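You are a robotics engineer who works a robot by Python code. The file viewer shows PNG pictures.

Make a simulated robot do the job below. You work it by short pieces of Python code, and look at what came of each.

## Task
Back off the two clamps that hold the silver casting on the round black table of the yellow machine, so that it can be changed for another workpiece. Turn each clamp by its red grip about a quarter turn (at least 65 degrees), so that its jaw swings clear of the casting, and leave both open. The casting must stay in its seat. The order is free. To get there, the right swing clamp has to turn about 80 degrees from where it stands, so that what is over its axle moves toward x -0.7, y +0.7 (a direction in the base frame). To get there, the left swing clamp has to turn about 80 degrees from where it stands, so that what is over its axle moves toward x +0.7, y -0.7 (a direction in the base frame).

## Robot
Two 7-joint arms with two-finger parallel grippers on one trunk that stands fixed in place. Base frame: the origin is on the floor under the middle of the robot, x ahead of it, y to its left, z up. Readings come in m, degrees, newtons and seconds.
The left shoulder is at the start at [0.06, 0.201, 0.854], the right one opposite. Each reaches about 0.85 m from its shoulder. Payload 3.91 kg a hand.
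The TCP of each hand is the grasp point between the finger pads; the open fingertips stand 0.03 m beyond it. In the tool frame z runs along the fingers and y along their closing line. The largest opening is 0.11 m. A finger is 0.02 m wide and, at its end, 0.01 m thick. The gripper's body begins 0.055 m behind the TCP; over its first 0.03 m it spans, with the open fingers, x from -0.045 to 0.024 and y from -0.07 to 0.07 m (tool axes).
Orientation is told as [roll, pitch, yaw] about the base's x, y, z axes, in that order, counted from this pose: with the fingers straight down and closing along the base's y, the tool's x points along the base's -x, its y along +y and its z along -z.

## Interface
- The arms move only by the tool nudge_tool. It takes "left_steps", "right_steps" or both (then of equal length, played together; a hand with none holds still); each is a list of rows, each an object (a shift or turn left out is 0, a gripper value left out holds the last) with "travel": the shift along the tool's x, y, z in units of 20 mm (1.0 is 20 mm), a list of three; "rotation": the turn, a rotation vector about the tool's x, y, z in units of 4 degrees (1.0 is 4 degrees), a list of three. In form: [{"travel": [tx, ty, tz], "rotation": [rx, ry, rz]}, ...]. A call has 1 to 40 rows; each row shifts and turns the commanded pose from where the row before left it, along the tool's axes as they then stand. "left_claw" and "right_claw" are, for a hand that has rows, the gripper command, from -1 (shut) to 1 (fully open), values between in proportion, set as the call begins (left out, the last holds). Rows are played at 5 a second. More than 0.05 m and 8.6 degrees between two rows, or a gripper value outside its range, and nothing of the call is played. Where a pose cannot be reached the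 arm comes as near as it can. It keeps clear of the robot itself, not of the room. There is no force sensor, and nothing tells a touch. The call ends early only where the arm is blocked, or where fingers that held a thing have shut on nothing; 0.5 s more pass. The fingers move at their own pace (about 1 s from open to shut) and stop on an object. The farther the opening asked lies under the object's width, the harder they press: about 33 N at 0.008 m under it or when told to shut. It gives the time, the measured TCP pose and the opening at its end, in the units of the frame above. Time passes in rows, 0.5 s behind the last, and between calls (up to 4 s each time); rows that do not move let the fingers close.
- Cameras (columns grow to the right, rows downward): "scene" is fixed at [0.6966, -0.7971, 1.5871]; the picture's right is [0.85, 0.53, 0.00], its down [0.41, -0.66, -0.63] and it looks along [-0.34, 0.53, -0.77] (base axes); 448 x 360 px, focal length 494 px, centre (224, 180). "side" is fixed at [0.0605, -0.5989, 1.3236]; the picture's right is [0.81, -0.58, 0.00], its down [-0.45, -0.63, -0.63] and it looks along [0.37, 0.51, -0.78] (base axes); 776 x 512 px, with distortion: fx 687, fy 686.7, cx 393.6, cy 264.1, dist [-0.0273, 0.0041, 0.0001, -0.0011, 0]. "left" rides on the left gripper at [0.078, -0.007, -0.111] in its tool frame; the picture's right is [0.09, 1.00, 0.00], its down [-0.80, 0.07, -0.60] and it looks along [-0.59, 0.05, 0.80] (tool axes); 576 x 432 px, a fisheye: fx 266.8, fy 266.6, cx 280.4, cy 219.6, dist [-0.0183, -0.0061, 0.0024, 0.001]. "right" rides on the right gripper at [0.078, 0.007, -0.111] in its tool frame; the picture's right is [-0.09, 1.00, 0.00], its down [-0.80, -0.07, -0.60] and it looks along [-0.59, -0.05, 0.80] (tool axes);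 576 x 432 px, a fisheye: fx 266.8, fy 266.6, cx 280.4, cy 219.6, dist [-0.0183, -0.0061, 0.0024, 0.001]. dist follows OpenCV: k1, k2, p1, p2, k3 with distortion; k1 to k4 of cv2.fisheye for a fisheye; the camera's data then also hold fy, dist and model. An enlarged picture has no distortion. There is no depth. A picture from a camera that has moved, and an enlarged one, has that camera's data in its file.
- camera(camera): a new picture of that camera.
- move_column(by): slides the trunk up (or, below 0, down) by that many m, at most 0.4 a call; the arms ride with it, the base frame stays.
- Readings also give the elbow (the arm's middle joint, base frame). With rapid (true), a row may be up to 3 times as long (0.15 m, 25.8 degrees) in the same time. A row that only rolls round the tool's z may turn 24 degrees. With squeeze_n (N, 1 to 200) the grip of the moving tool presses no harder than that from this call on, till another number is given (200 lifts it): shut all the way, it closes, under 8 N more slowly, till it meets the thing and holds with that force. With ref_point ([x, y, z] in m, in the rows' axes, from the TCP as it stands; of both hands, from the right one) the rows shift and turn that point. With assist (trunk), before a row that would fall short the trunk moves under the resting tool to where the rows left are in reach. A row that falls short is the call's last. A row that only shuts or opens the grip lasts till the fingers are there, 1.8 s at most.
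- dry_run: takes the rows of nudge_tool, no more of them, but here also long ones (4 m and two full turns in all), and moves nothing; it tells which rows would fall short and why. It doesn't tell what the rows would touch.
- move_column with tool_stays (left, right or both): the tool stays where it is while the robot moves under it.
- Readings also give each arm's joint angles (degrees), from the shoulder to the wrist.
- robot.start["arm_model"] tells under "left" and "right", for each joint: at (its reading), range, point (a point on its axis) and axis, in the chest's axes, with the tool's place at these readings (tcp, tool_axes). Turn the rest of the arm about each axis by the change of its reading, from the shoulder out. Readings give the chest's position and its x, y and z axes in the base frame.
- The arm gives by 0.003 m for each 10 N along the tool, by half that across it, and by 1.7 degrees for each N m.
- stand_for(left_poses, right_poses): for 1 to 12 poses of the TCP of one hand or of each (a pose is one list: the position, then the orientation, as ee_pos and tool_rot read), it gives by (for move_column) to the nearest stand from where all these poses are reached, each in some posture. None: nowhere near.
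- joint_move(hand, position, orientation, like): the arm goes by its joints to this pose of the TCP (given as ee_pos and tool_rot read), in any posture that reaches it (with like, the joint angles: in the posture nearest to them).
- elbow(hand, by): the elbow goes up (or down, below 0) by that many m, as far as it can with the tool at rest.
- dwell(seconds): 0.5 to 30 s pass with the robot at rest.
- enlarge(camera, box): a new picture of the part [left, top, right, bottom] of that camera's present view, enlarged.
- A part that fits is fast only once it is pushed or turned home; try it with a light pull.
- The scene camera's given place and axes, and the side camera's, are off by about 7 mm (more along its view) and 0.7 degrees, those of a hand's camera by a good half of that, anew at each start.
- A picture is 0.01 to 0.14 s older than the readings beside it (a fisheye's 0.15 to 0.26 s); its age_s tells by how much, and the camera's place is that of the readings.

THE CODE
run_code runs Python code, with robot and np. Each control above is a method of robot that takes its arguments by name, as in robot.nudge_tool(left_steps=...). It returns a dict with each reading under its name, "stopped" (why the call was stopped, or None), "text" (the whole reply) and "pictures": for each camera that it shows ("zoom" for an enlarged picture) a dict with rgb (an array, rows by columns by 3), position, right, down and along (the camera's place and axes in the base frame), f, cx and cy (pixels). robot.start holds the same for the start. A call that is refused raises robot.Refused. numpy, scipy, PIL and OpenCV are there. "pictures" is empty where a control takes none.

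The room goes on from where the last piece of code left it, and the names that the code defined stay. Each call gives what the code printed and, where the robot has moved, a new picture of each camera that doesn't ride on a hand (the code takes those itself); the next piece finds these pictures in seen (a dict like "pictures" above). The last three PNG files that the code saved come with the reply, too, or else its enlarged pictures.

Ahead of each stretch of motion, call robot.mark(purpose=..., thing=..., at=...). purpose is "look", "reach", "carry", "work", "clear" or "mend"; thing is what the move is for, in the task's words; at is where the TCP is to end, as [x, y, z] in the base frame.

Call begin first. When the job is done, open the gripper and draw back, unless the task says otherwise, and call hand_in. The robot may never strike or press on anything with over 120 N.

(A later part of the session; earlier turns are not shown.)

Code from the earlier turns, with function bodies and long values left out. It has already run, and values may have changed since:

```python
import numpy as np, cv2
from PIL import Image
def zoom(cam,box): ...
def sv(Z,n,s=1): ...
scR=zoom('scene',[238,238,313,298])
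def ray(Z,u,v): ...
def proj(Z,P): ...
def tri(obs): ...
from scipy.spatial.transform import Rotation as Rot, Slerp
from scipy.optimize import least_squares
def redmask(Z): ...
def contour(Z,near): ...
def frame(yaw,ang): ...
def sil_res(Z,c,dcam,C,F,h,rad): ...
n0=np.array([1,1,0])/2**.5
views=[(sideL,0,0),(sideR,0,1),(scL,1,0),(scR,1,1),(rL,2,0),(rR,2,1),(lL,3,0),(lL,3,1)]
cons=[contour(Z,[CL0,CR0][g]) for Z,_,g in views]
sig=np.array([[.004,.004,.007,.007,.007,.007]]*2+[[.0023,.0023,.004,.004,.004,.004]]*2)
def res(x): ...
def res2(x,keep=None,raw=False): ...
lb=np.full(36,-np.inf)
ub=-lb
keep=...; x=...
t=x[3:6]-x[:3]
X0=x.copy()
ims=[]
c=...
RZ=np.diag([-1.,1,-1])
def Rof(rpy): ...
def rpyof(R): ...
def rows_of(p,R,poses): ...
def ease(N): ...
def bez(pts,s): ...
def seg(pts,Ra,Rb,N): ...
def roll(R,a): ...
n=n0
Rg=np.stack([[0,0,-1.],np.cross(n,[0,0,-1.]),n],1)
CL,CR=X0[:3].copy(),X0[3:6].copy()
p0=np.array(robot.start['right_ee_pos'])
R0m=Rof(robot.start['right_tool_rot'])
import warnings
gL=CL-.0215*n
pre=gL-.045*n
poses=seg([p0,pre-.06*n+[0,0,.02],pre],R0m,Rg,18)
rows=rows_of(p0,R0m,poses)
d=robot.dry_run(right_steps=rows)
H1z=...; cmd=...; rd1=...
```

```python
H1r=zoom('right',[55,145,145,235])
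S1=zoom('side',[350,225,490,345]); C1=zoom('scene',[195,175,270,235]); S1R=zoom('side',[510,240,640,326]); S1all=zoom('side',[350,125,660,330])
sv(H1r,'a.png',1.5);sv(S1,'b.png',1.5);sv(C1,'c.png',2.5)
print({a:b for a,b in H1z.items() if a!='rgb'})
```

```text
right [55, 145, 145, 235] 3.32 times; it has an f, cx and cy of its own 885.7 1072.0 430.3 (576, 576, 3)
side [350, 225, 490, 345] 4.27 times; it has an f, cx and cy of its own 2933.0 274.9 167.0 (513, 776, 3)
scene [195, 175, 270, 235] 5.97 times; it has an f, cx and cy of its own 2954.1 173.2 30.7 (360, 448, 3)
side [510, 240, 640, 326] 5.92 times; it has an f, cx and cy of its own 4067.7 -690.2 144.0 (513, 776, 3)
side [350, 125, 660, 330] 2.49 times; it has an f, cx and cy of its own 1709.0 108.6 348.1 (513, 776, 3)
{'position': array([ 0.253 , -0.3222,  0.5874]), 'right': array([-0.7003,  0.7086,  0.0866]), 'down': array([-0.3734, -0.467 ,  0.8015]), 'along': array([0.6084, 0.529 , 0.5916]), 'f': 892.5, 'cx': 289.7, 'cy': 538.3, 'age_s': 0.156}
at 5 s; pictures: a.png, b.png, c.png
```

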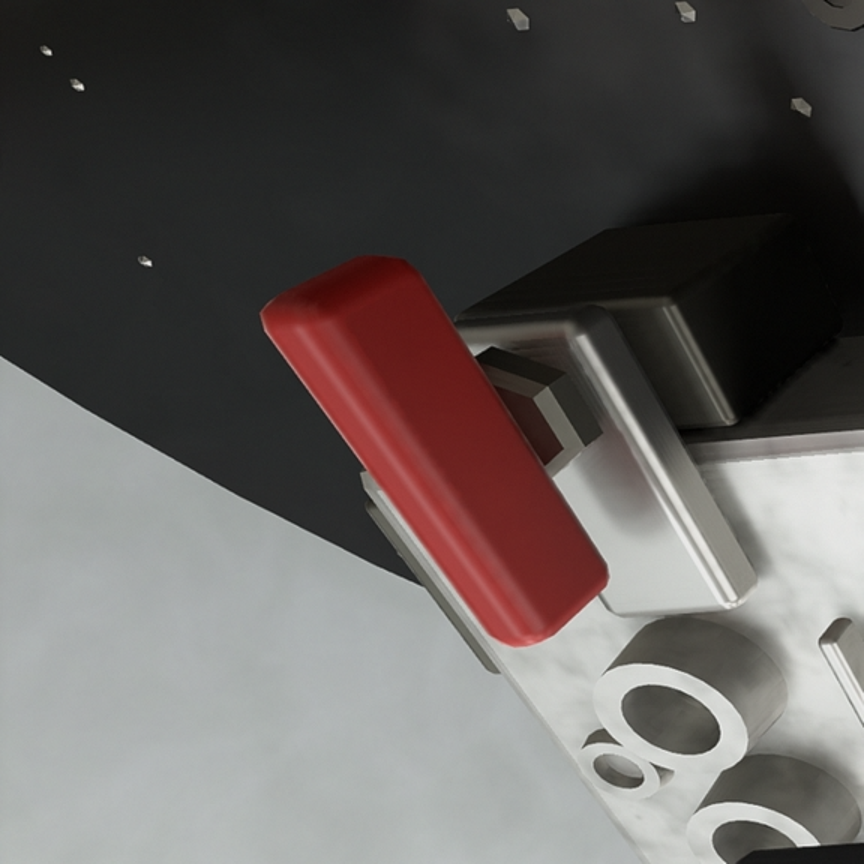

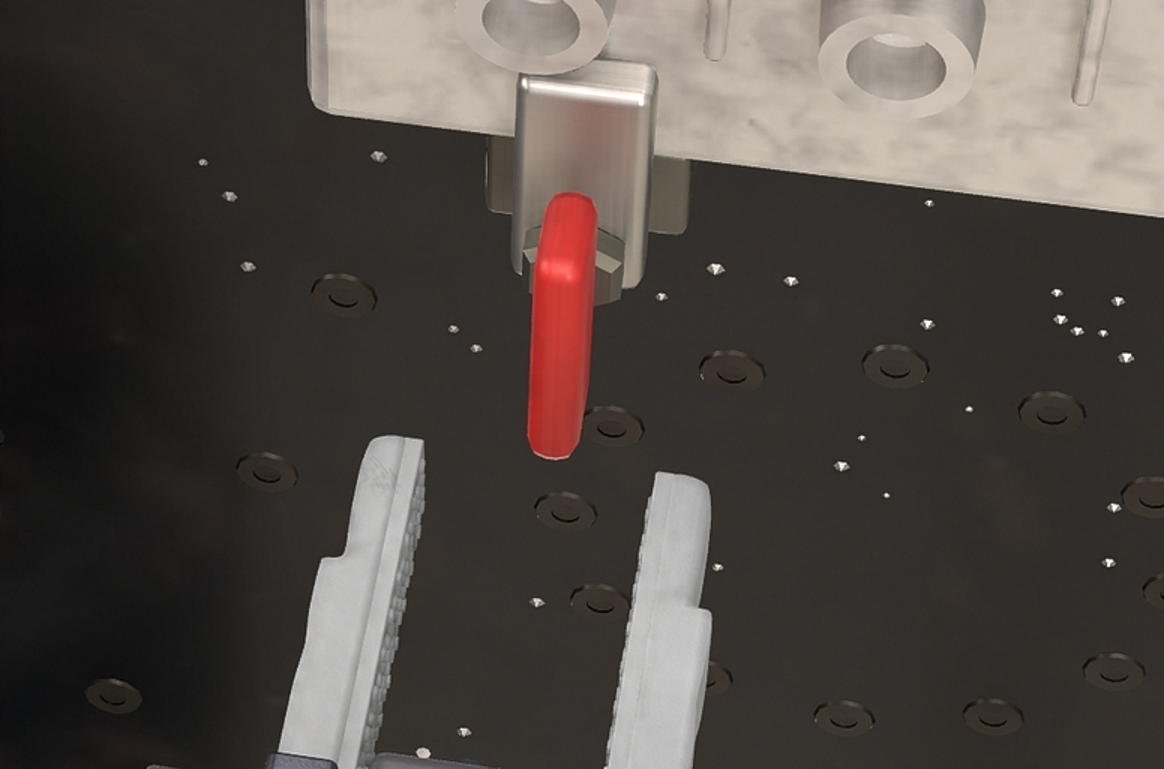

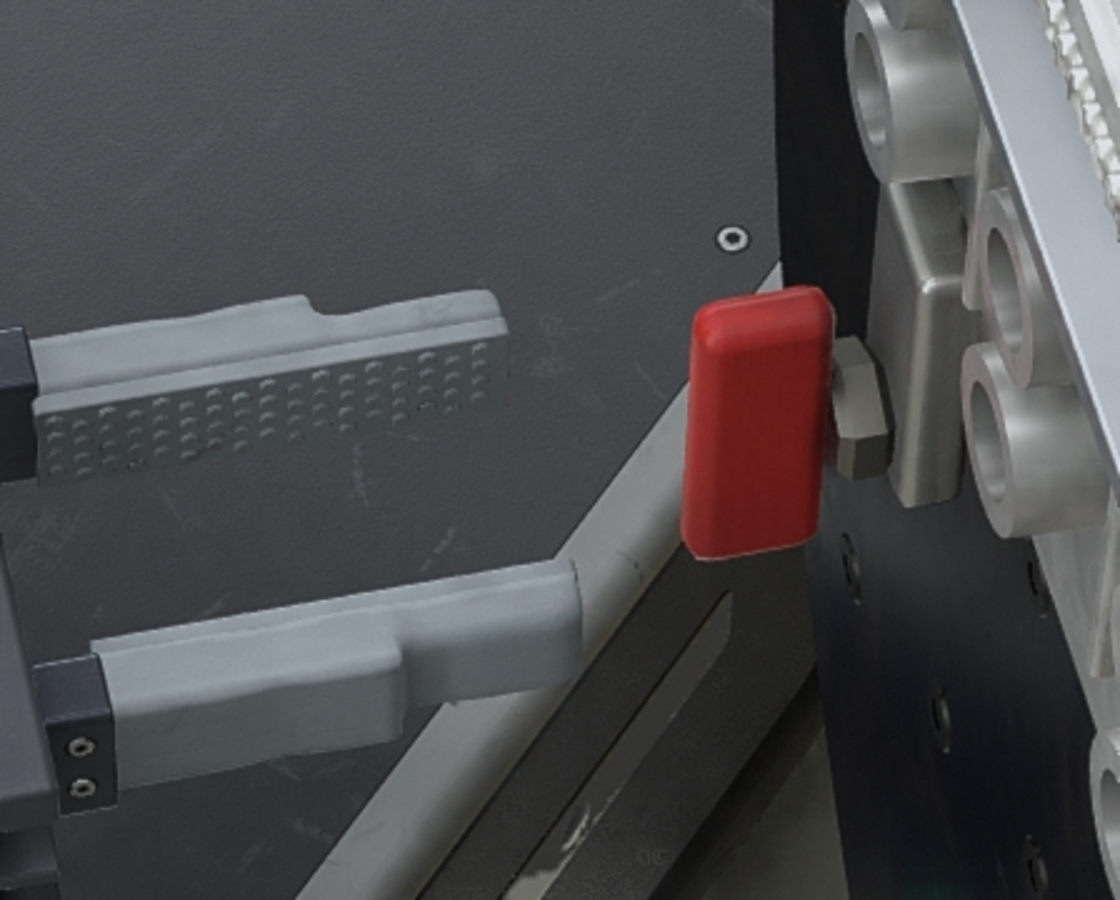

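```python
views+= [(H1z,2,0),(H1r,2,1),(S1,0,0)]
for Z,_,g in views[8:]: cons.append(contour(Z,[CL,CR][g])); keep.append(np.ones(70,bool))
def projc(Z,dcam,P):
    B=np.stack([Z['right'],Z['down'],Z['along']],1); q=(np.atleast_2d(P)-Z['position'])@B-dcam[:3]; q=Rot.from_rotvec(dcam[3:]).inv().apply(q)
    return np.c_[Z['cx']+Z['f']*q[:,0]/q[:,2],Z['cy']+Z['f']*q[:,1]/q[:,2]],q[:,2]
P1=np.array(rd1['right_ee_pos']);Q1=Rof(rd1['right_tool_rot']); print(Q1, P1-cmd[0])
tips=[(S1,0,-1,1,423/1.5,439/1.5,P1,Q1),(S1,0,-1,-1,656/1.5,473/1.5,P1,Q1),(C1,1,-1,1,507/2.5,328/2.5,P1,Q1),(C1,1,-1,-1,572/2.5,560/2.5,P1,Q1),
(H1z,2,1,1,607/1.5,533/1.5,P1,Q1),(H1z,2,1,-1,247/1.5,565/1.5,P1,Q1),(H1z,2,-1,-1,272/1.5,700/1.5,P1,Q1),(H1z,2,-1,1,612/1.5,670/1.5,P1,Q1)]
def res3(x,raw=False):
    dc=x[12:36].reshape(4,6);w,g,zt=x[36:39];o=[]
    for Z,ci,sx,sy,u,v,P,Q in tips:
        uv,z=projc(Z,dc[ci],P+Q@[sx*w,sy*g,zt]); o.append((uv[0]-[u,v])*z[0]/Z['f']/.0005)
    if raw: return np.array(o)*.5
    return np.r_[res2(x[:36],keep)*np.r_[np.full(sum(k.sum() for k in keep),.4),np.ones(24)],np.ravel(o),(w-.01)/.001,(g-.0208)/.001,(zt-.03)/.001]
x=np.r_[X0,.01,.0208,.03]; lb=np.full(39,-np.inf);ub=-lb;lb[9]=.002;ub[9]=.005
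s=least_squares(res3,x,bounds=(lb,ub),x_scale=np.r_[[.002]*10,.02,.02,sig.ravel(),[.001]*3],max_nfev=25); x=s.x; X1=x.copy()
print(x[:6],2*x[6:9],x[9],np.degrees(x[10:12]),x[36:]); print(x[12:36].reshape(4,6)); print(res3(x,True))
print([round(1000*e[k].std(),2) for e,k in zip(res2(x[:36],raw=True),keep)])
t=x[3:6]-x[:3]; print(np.degrees(np.arctan2(t[1],t[0]))+90,np.linalg.norm(t)); print('in tool',Q1.T@(x[:3]-P1))
dc=x[12:36].reshape(4,6)
ims=[]
for Z,ci,g in [(H1z,2,0),(H1r,2,1),(C1,1,0),(scR,1,1)]:
    im=Z['rgb'].copy(); C=x[3*g:3*g+3]
    for s_ in (.014,.021):
        ring=[C+s_*n+.0115*(np.cos(a)*Rg[:,0]+np.sin(a)*Rg[:,1]) for a in np.linspace(0,2*np.pi,7)]
        cv2.polylines(im,[projc(Z,dc[ci],np.array(ring))[0].round().astype(np.int32)],False,(0,255,0),1)
    ims.append(np.pad(im,((0,576-im.shape[0]),(0,576-im.shape[1]),(0,0))))
Image.fromarray(np.vstack([np.hstack(ims[:2]),np.hstack(ims[2:])[:360]])).save('a.png')
```

```text
[[ 0.0016 -0.7009  0.7132]
 [-0.0007  0.7132  0.7009]
 [-1.     -0.0016  0.0007]] [-0.0004  0.002   0.    ]
[ 0.3821 -0.2046  0.671   0.5089 -0.3315  0.6704] [0.0208 0.0099 0.0584] 0.003674469013477838 [-0.1476  0.2638] [0.0096 0.0219 0.0291]
[[ 0.0007  0.0005 -0.0035  0.001   0.0038  0.0039]
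 [-0.0014  0.0012 -0.0037 -0.0055  0.0019 -0.0002]
 [-0.0017  0.0037 -0.0064 -0.0025  0.0056  0.0026]
 [-0.0005 -0.0025 -0.0035  0.0026  0.0037 -0.0048]]
[[-0.3629  0.0066]
 [ 0.2286 -0.3782]
 [ 0.0792  0.6796]
 [-0.1273 -0.2099]
 [ 0.1562  0.0126]
 [-0.0791 -0.1751]
 [-0.0442 -0.1983]
 [-0.2819  0.203 ]]
[np.float64(0.12), np.float64(0.18), np.float64(0.35), np.float64(0.17), np.float64(0.24), np.float64(0.24), np.float64(0.12), np.float64(0.18), np.float64(0.65), np.float64(0.18), np.float64(0.2)]
44.98542563807418 0.1793637493919482
in tool [-0.0043  0.0007  0.0631]
at 5 s; pictures: a.png
```

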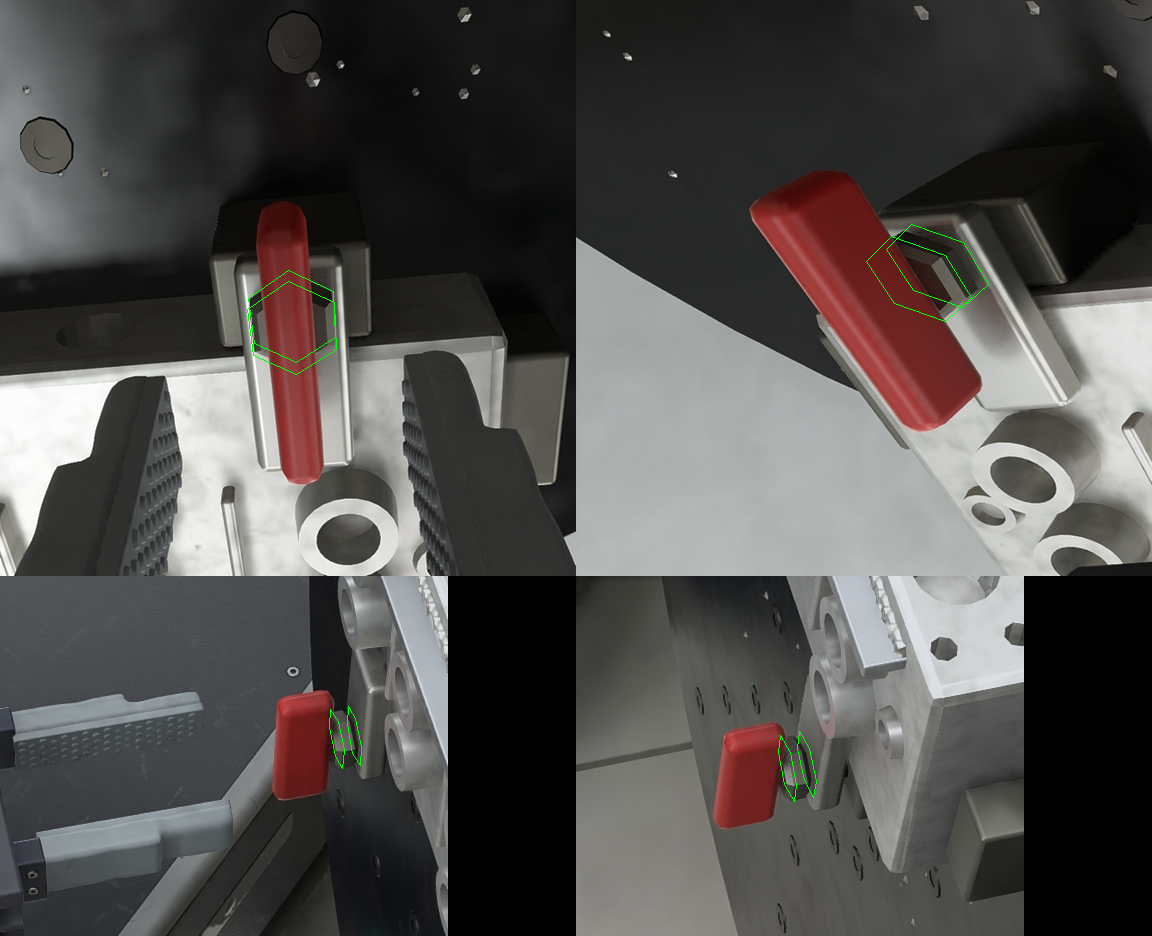

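```python
CL,CR=X1[:3].copy(),X1[3:6].copy()
off=cmd[0]-P1
gL=CL-.0205*n+off
poses=seg([cmd[0],gL-.02*n,gL],cmd[1],Rg,5)
print(robot.dry_run(right_steps=rows_of(*cmd,poses+[(gL,roll(Rg,82))]))['text'])
robot.mark(purpose='reach',thing='red grip of the left swing clamp',at=[float(a) for a in gL])
r=robot.nudge_tool(right_steps=rows_of(*cmd,poses)); cmd=poses[-1]
def rep(r):
    Q=Rof(r['right_tool_rot']); print(r['stopped'],r['clock'],r['right_ee_pos'],'err',np.array(r['right_ee_pos'])-cmd[0],'rot',np.degrees(Rot.from_matrix(Rg.T@Q).as_rotvec()),'open',r['right_opening'],r['right_joint angles'],r.get("right joints allow a turn about the tool's z of"))
rep(r)
H2z=zoom('right',[205,100,355,250]); sv(H2z,'a.png',1.3)
if r['stopped'] is None and np.linalg.norm(np.array(r['right_ee_pos'])-cmd[0])<.004:
    r=robot.nudge_tool(right_steps=[{}],right_claw=-1); rep(r)
    H3z=zoom('right',[205,100,355,250]); sv(H3z,'b.png',1.3); C3=zoom('scene',[205,175,280,235]); sv(C3,'c.png',2)
```

```text
every row is in reach
None 6.6 [0.3687, -0.2209, 0.6714] err [0.0007 0.0002 0.0004] rot [ 0.3    -0.0235 -0.1986] open 0.0417 [-74.5, -84.3, -121.4, 126.8, 19.6, 23.0, -146.6] [360.0, -20.0]
right [205, 100, 355, 250] 3.45 times; it has an f, cx and cy of its own 920.4 289.5 463.5 (576, 576, 3)
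None 7.8 [0.3666, -0.2192, 0.6711] err [-0.0014  0.0019  0.0001] rot [-0.2 -0.   0. ] open 0.0098 [-74.8, -84.0, -121.6, 126.6, 19.5, 23.5, -146.3] [360.0, -20.0]
right [205, 100, 355, 250] 3.45 times; it has an f, cx and cy of its own 920.4 289.5 463.5 (576, 576, 3)
scene [205, 175, 280, 235] 5.97 times; it has an f, cx and cy of its own 2954.1 113.5 30.7 (360, 448, 3)
at 8 s; pictures: scene, side, a.png, b.png, c.png
```

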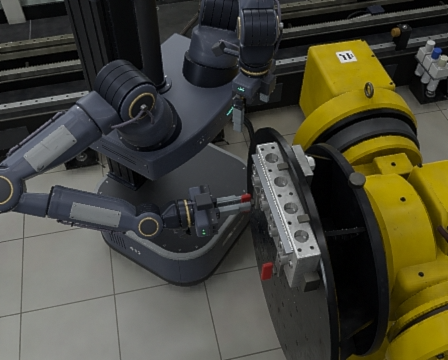

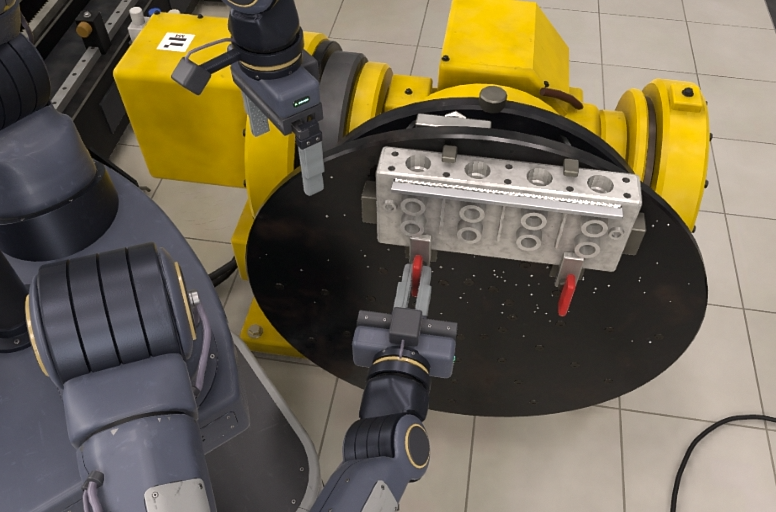

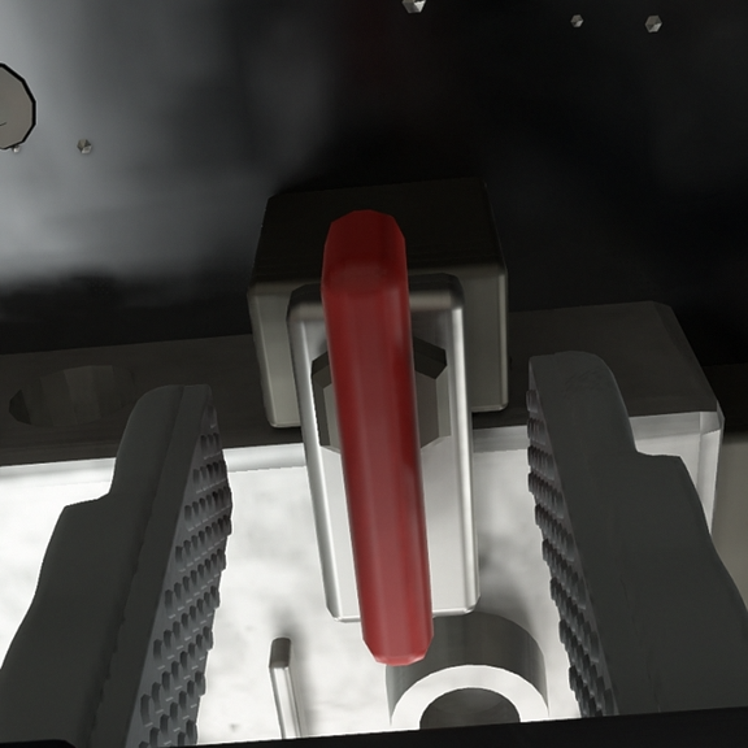

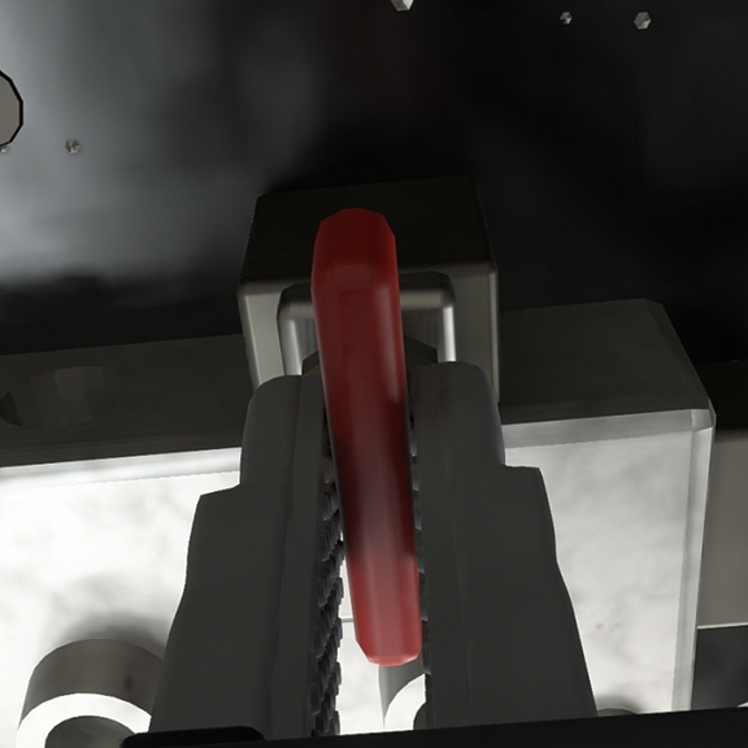

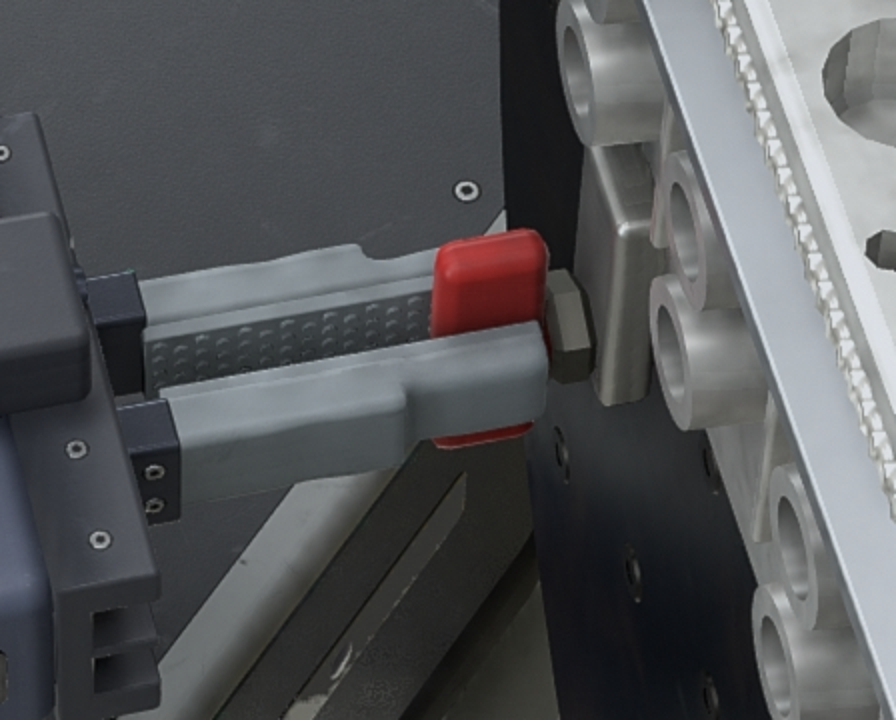

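```python
gL2=gL+.001*Rg[:,1]
poses=[(gL+(gL2-gL)*min(1,s*5),roll(Rg,81*s)) for s in ease(12)]
robot.mark(purpose='work',thing='red grip of the left swing clamp',at=[float(a) for a in gL2])
r=robot.nudge_tool(right_steps=rows_of(*cmd,poses)); cmd=poses[-1]; rep(r); print(r['text'])
H4z=zoom('right',[195,100,375,280]); sv(H4z,'a.png',1.3); S4=zoom('side',[350,125,660,330]); sv(S4,'b.png',1.5); C4=zoom('scene',[205,175,280,235]); sv(C4,'c.png',2)
```

```text
None 10.7 [0.3669, -0.2192, 0.6731] err [-0.0004  0.0012  0.0021] rot [-0.0915 -0.05   57.3   ] open 0.0476 [-80.9, -75.4, -129.2, 126.3, 43.5, 29.9, -110.4] [280.0, -100.0]
clock: 10.7
left_ee_pos: [0.3016, -0.0534, 0.8205]
left_tool_rot: [0.0, 0.0, 0.1]
left_opening: 0.11
left_joint angles: [-60.3, 30.0, -12.3, 106.1, -8.0, 60.1, 53.7]
left_elbow: [0.1445, 0.1649, 1.1825]
right_ee_pos: [0.3669, -0.2192, 0.6731]
right_tool_rot: [90.1, -32.7, -45.0]
right_opening: 0.0476
right_joint angles: [-80.9, -75.4, -129.2, 126.3, 43.5, 29.9, -110.4]
right_elbow: [0.0057, -0.5344, 0.8254]
right joints allow a turn about the tool's z of: [280.0, -100.0]
trunk travel left (down, up): [-0.298, 0.292]
chest position: [-0.001, 0.0004, 0.856]
chest axes: [[1.0, 0.0002, 0.0006], [-0.0002, 1.0, -0.0007], [-0.0006, 0.0007, 1.0]]
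right [195, 100, 375, 280] 2.83 times; it has an f, cx and cy of its own 755.8 271.8 388.8 (576, 576, 3)
side [350, 125, 660, 330] 2.49 times; it has an f, cx and cy of its own 1709.0 108.6 348.1 (513, 776, 3)
scene [205, 175, 280, 235] 5.97 times; it has an f, cx and cy of its own 2954.1 113.5 30.7 (360, 448, 3)
at 11 s; pictures: scene, side, a.png, b.png, c.png
```

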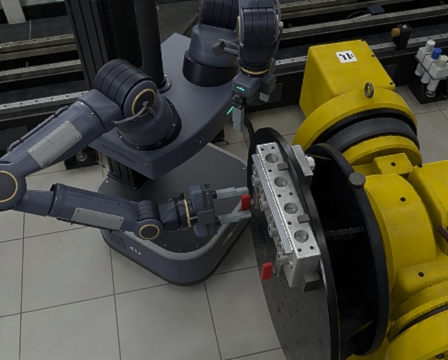

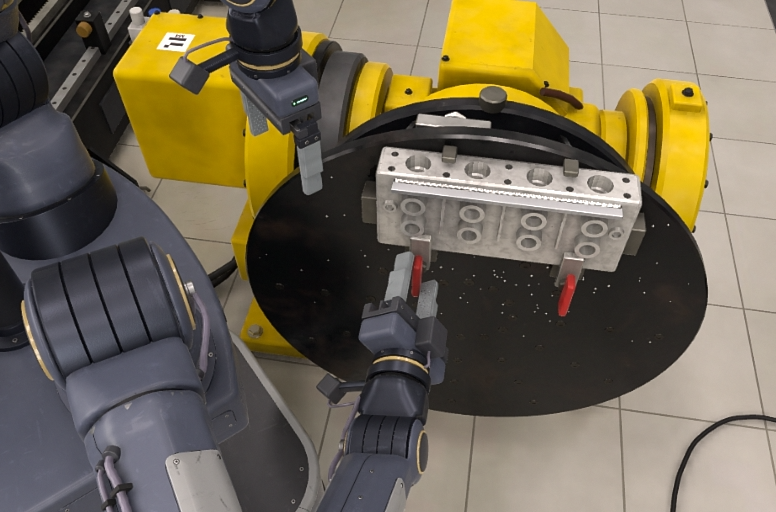

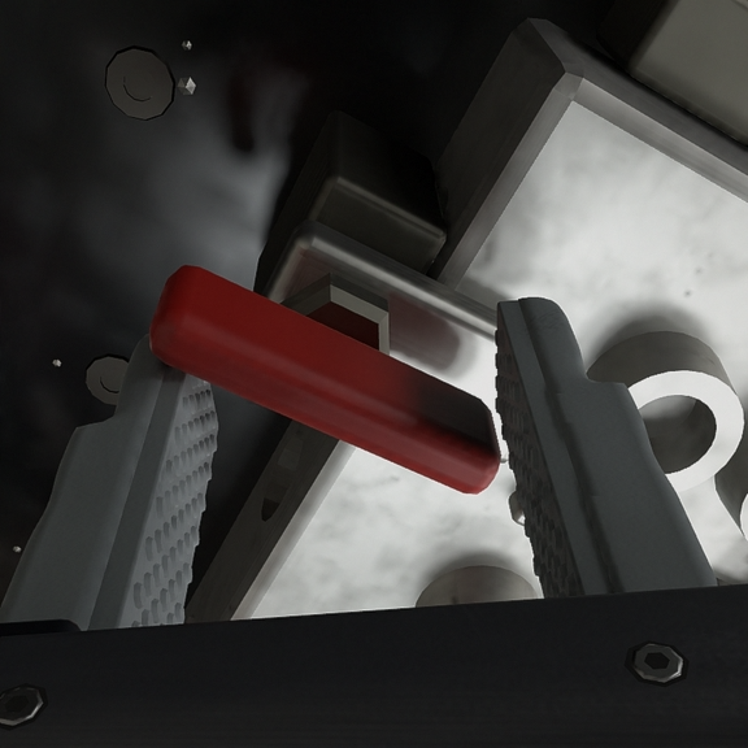

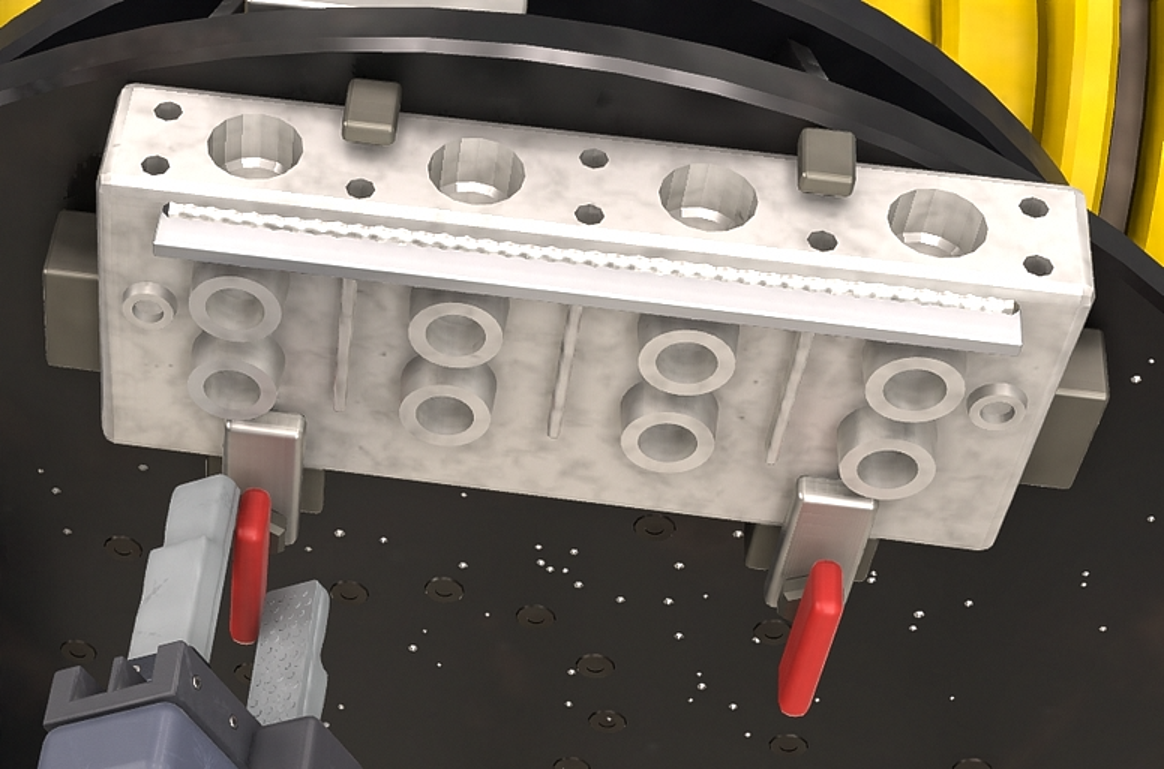

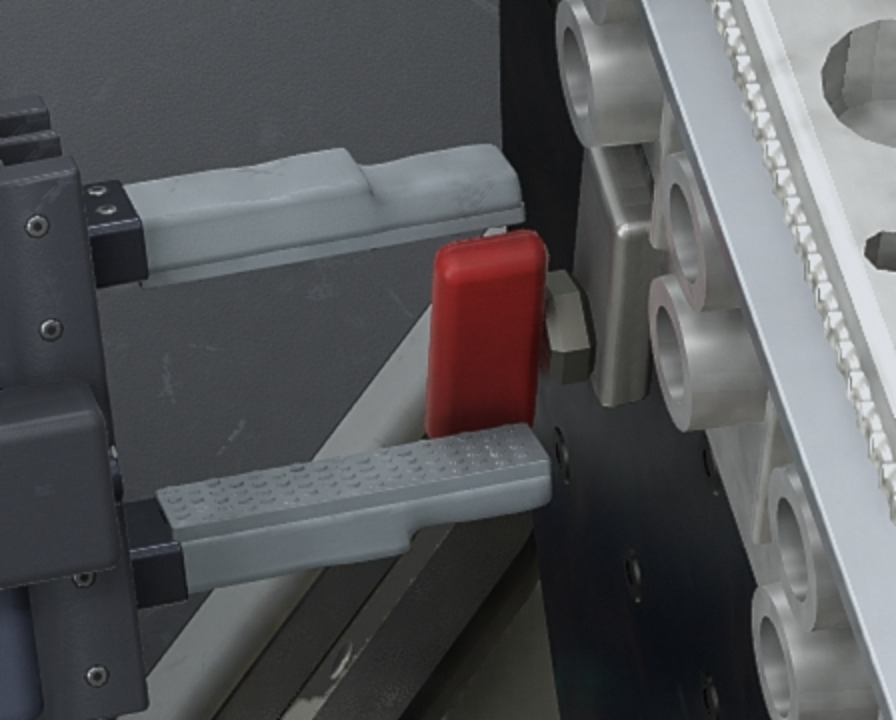

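```python
S5=zoom('side',[350,225,490,345])
r=robot.camera(camera='right'); print(r['text'],[k for k in r]); print({a:b for a,b in r['pictures']['right'].items() if a!='rgb'}); print({a:b for a,b in H4z.items() if a!='rgb'})
a=S1['rgb'][0:330,280:500];b=S5['rgb'][0:330,280:500]
m=np.dstack([a.mean(2),b.mean(2),b.mean(2)]).astype(np.uint8)
Image.fromarray(np.hstack([a,b,m])).resize((1650,825),Image.BICUBIC).save('a.png')
a=C3['rgb'];b=C4['rgb'];m=np.dstack([a.mean(2),b.mean(2),b.mean(2)]).astype(np.uint8)
Image.fromarray(m).resize((1120,900),Image.BICUBIC).save('b.png')
```

```text
side [350, 225, 490, 345] 4.27 times; it has an f, cx and cy of its own 2933.0 274.9 167.0 (513, 776, 3)
taken ['stopped', 'text', 'taken', 'pictures']
{'position': array([ 0.238 , -0.2498,  0.6368]), 'right': array([-0.3271,  0.3264,  0.8869]), 'down': array([ 0.0836, -0.9247,  0.3712]), 'along': array([0.9413, 0.1956, 0.2752]), 'f': 266.8, 'cx': 280.4, 'cy': 219.6, 'fy': 266.6, 'dist': array([-0.0183, -0.0061,  0.0024,  0.001 ]), 'model': 'fisheye', 'age_s': 0.171}
{'position': array([ 0.2381, -0.2497,  0.6369]), 'right': array([-0.3271,  0.3269,  0.8867]), 'down': array([ 0.0834, -0.9246,  0.3717]), 'along': array([0.9413, 0.1956, 0.2752]), 'f': 755.8, 'cx': 271.8, 'cy': 388.8, 'age_s': 0.152}
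at 13 s; pictures: a.png, b.png
```

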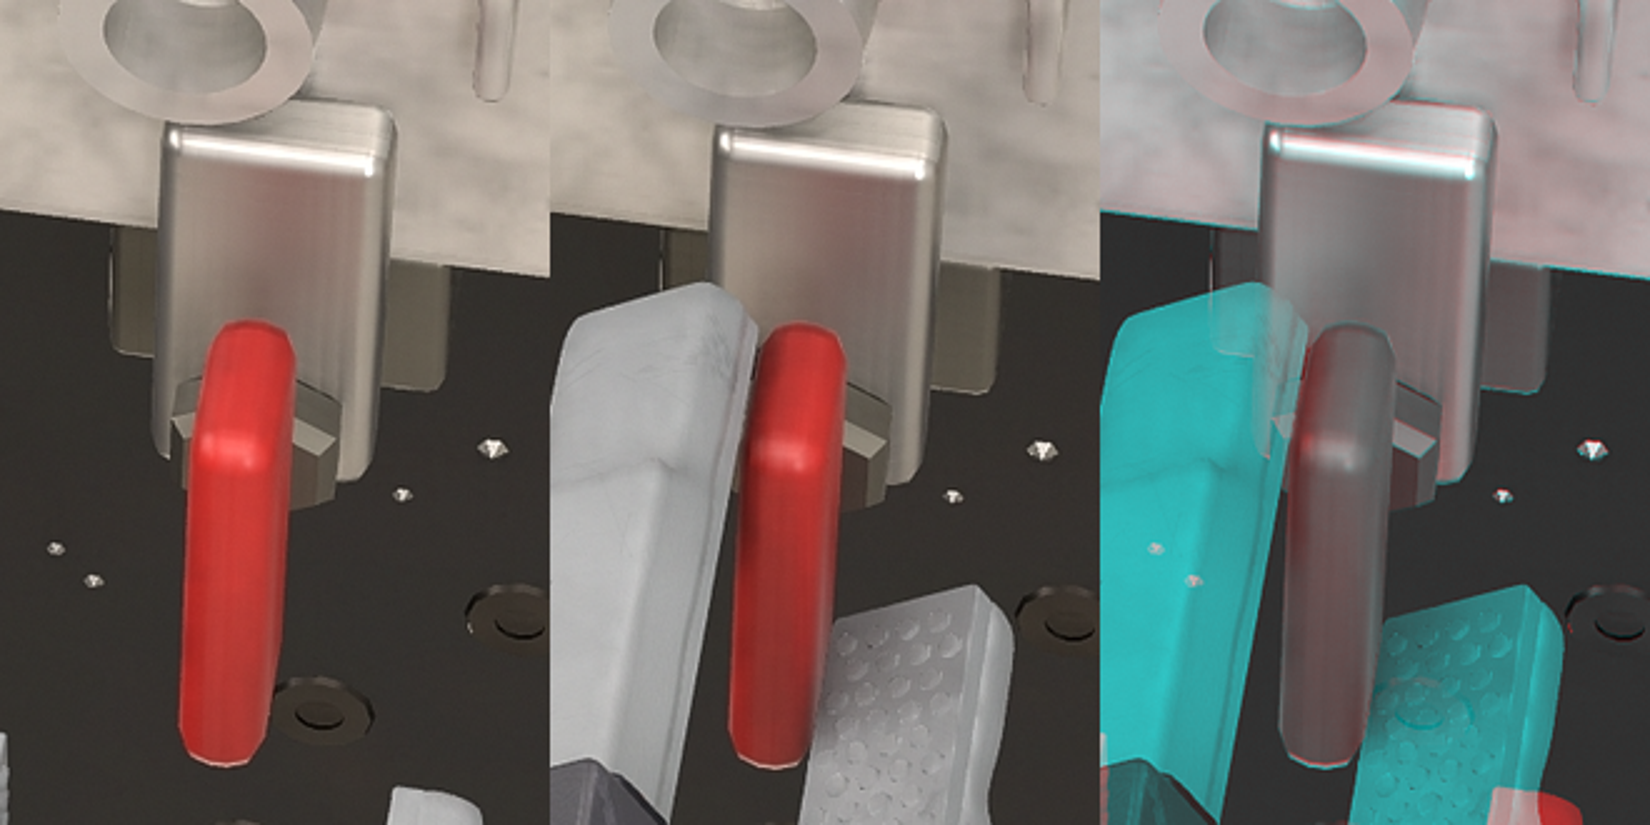

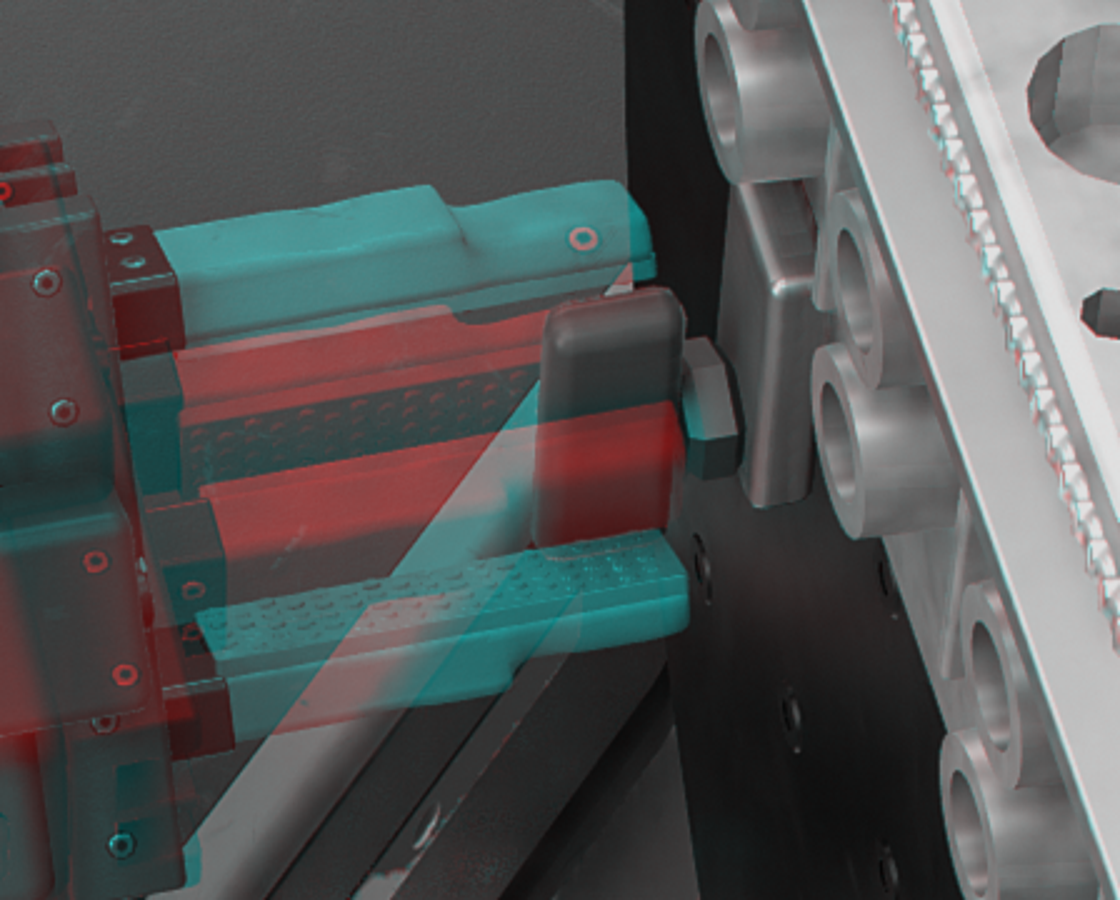

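```python
def ang(r): return np.degrees(Rot.from_matrix(Rg.T@Rof(r['right_tool_rot'])).as_rotvec())[2]
def rollrows(a,N): return [{'rotation':[0,0,float(d)/4]} for d in np.diff(np.r_[0,ease(N)])*a]
robot.mark(purpose='mend',thing='red grip of the swing clamp on the robot\'s left',at=[float(a) for a in gL2])
r=robot.nudge_tool(right_steps=rollrows(-66,9)); rep(r); a=ang(r)
if a>0 and r['stopped'] is None:
    r=robot.nudge_tool(right_steps=rollrows(-9-a,5)); rep(r)
H5z=zoom('right',[195,100,375,280]); sv(H5z,'a.png',1.3); S6=zoom('side',[350,225,490,345]); sv(S6,'b.png',1.3)
```

```text
None 15.5 [0.3671, -0.2213, 0.6742] err [-0.0002 -0.0009  0.0032] rot [ 0.199 -0.    14.3  ] open 0.0155 [-75.9, -81.9, -123.1, 126.8, 25.9, 24.4, -137.9] [340.0, -40.0]
None 17.4 [0.3664, -0.2187, 0.6705] err [-0.0009  0.0017 -0.0005] rot [-0.1998  0.0461 -6.5998] open 0.012 [-74.8, -83.7, -121.8, 126.8, 20.3, 23.5, -153.9] [360.0, -10.0]
right [195, 100, 375, 280] 2.83 times; it has an f, cx and cy of its own 755.8 271.8 388.8 (576, 576, 3)
side [350, 225, 490, 345] 4.27 times; it has an f, cx and cy of its own 2933.0 274.9 167.0 (513, 776, 3)
at 17 s; pictures: scene, side, a.png, b.png
```

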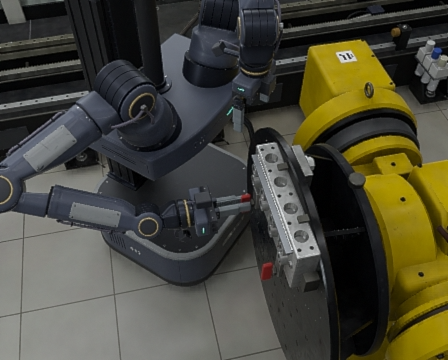

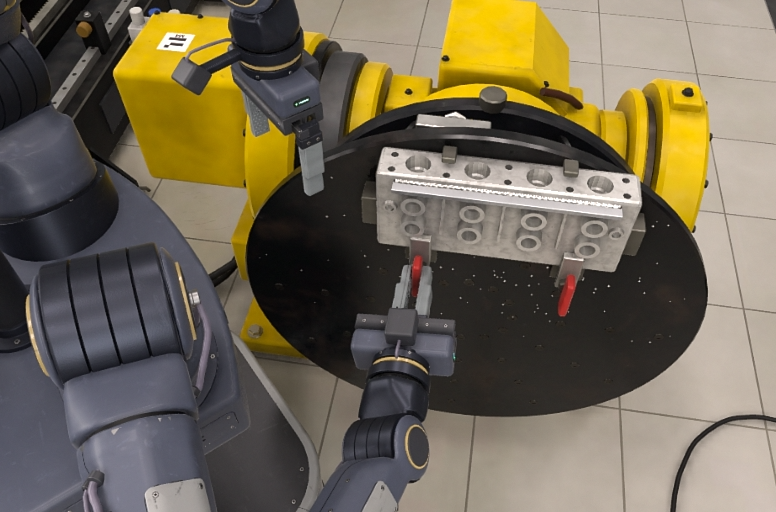

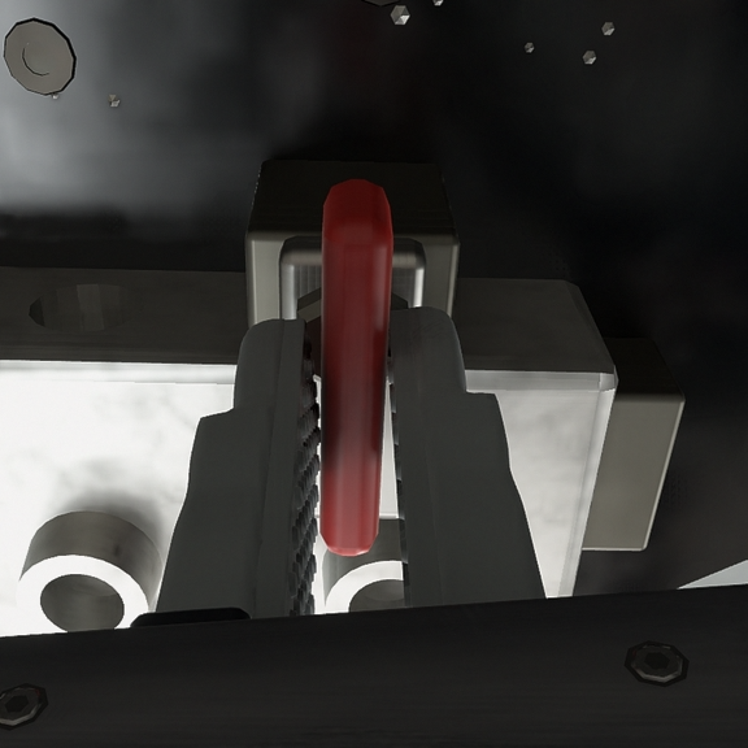

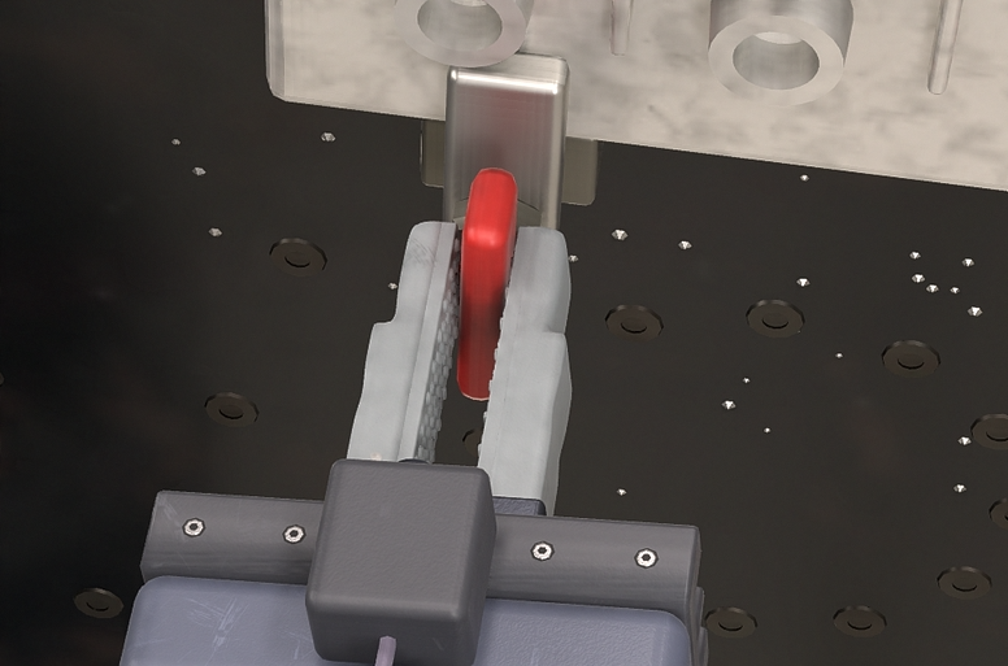

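```python
S7=zoom('side',[350,225,490,345])
def shift(A,B,box):
    l,t,r_,b=box; a=cv2.GaussianBlur(A['rgb'].mean(2).astype(np.float32),(0,0),1); bb=cv2.GaussianBlur(B['rgb'].mean(2).astype(np.float32),(0,0),1)
    W=np.array([[1,0,l],[0,1,t]],np.float32); _,W=cv2.findTransformECC(a[t:b,l:r_],bb,W,cv2.MOTION_TRANSLATION,(3,200,1e-7)); return W[:,2]-[l,t]
for nm,B in (('+57',S5),('-7',S6),('-7 later',S7)):
    print(nm,'jaw top',shift(S1,B,(380,35,445,85)),'boss',shift(S1,B,(540,5,660,85)),'chips',shift(S1,B,(690,185,765,250)),'grip top',shift(S1,B,(366,122,402,150)))
a=S1['rgb'][0:330,280:500];b=S7['rgb'][0:330,280:500]
m=np.dstack([a.mean(2),b.mean(2),b.mean(2)]).astype(np.uint8)
Image.fromarray(np.hstack([a,b,m])).resize((1650,825),Image.BICUBIC).save('a.png')
sv(zoom('side',[330,0,730,264]),'b.png',1.5); sv(zoom('scene',[235,110,385,230]),'c.png',2.5)
```

```text
side [350, 225, 490, 345] 4.27 times; it has an f, cx and cy of its own 2933.0 274.9 167.0 (513, 776, 3)
+57 jaw top [0.4377 1.1513] boss [-0.0012  1.2689] chips [-0.0684  0.7029] grip top [ 2.6299 -1.1296]
Traceback (most recent call last):
  File "code16", line 7, in <module>
    print(nm,'jaw top',shift(S1,B,(380,35,445,85)),'boss',shift(S1,B,(540,5,660,85)),'chips',shift(S1,B,(690,185,765,250)),'grip top',shift(S1,B,(366,122,402,150)))
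                                                                                                                                      ~~~~~^^^^^^^^^^^^^^^^^^^^^^^^
  File "code16", line 5, in shift
    W=np.array([[1,0,l],[0,1,t]],np.float32); _,W=cv2.findTransformECC(a[t:b,l:r_],bb,W,cv2.MOTION_TRANSLATION,(3,200,1e-7)); return W[:,2]-[l,t]
                                                  ~~~~~~~~~~~~~~~~~~~~^^^^^^^^^^^^^^^^^^^^^^^^^^^^^^^^^^^^^^^^^^^^^^^^^^^^^^
cv2.error: OpenCV(4.12.0) /io/opencv/modules/video/src/ecc.cpp:589: error: (-7:Iterations do not converge) The algorithm stopped before its convergence. The correlation is going to be minimized. Images may be uncorrelated or non-overlapped in function 'findTransformECC'
at 17 s; pictures: 046_zoom.png
```

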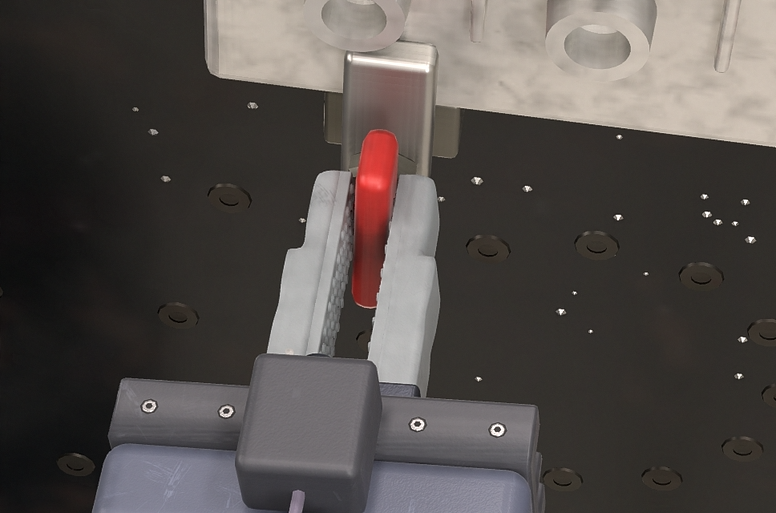

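```python
for nm,B in (('+57',S5),('-7',S6),('-7 later',S7)):
    print(nm,'jaw top',shift(S1,B,(380,35,445,85)),shift(S1,B,(335,50,375,85)),'boss',shift(S1,B,(540,5,660,85)),'chips',shift(S1,B,(690,185,765,250)),shift(S1,B,(125,95,265,190)))
a=S1['rgb'][0:330,280:500];b=S7['rgb'][0:330,280:500]
m=np.dstack([a.mean(2),b.mean(2),b.mean(2)]).astype(np.uint8)
Image.fromarray(np.hstack([a,b,m])).resize((1650,825),Image.BICUBIC).save('a.png')
sv(zoom('side',[330,20,730,330]),'b.png',1.5); sv(zoom('scene',[225,120,425,300]),'c.png',2.5)
```

```text
+57 jaw top [0.4377 1.1513] [0.3359 1.0848] boss [-0.0012  1.2689] chips [-0.0684  0.7029] [0.2435 0.5979]
-7 jaw top [-0.1985  1.9458] [-0.3463  1.9214] boss [-0.0709  2.2449] chips [-0.2168  1.2186] [0.351  1.1482]
-7 later jaw top [-0.2162  1.9349] [-0.3812  1.9102] boss [-0.0679  2.2485] chips [-0.2103  1.2344] [0.3497 1.1374]
side [330, 20, 730, 330] 1.64 times; it has an f, cx and cy of its own 1124.9 161.4 404.2 (513, 776, 3)
scene [225, 120, 425, 300] 2.00 times; it has an f, cx and cy of its own 989.1 22.0 120.0 (360, 448, 3)
at 17 s; pictures: a.png, b.png, c.png
```

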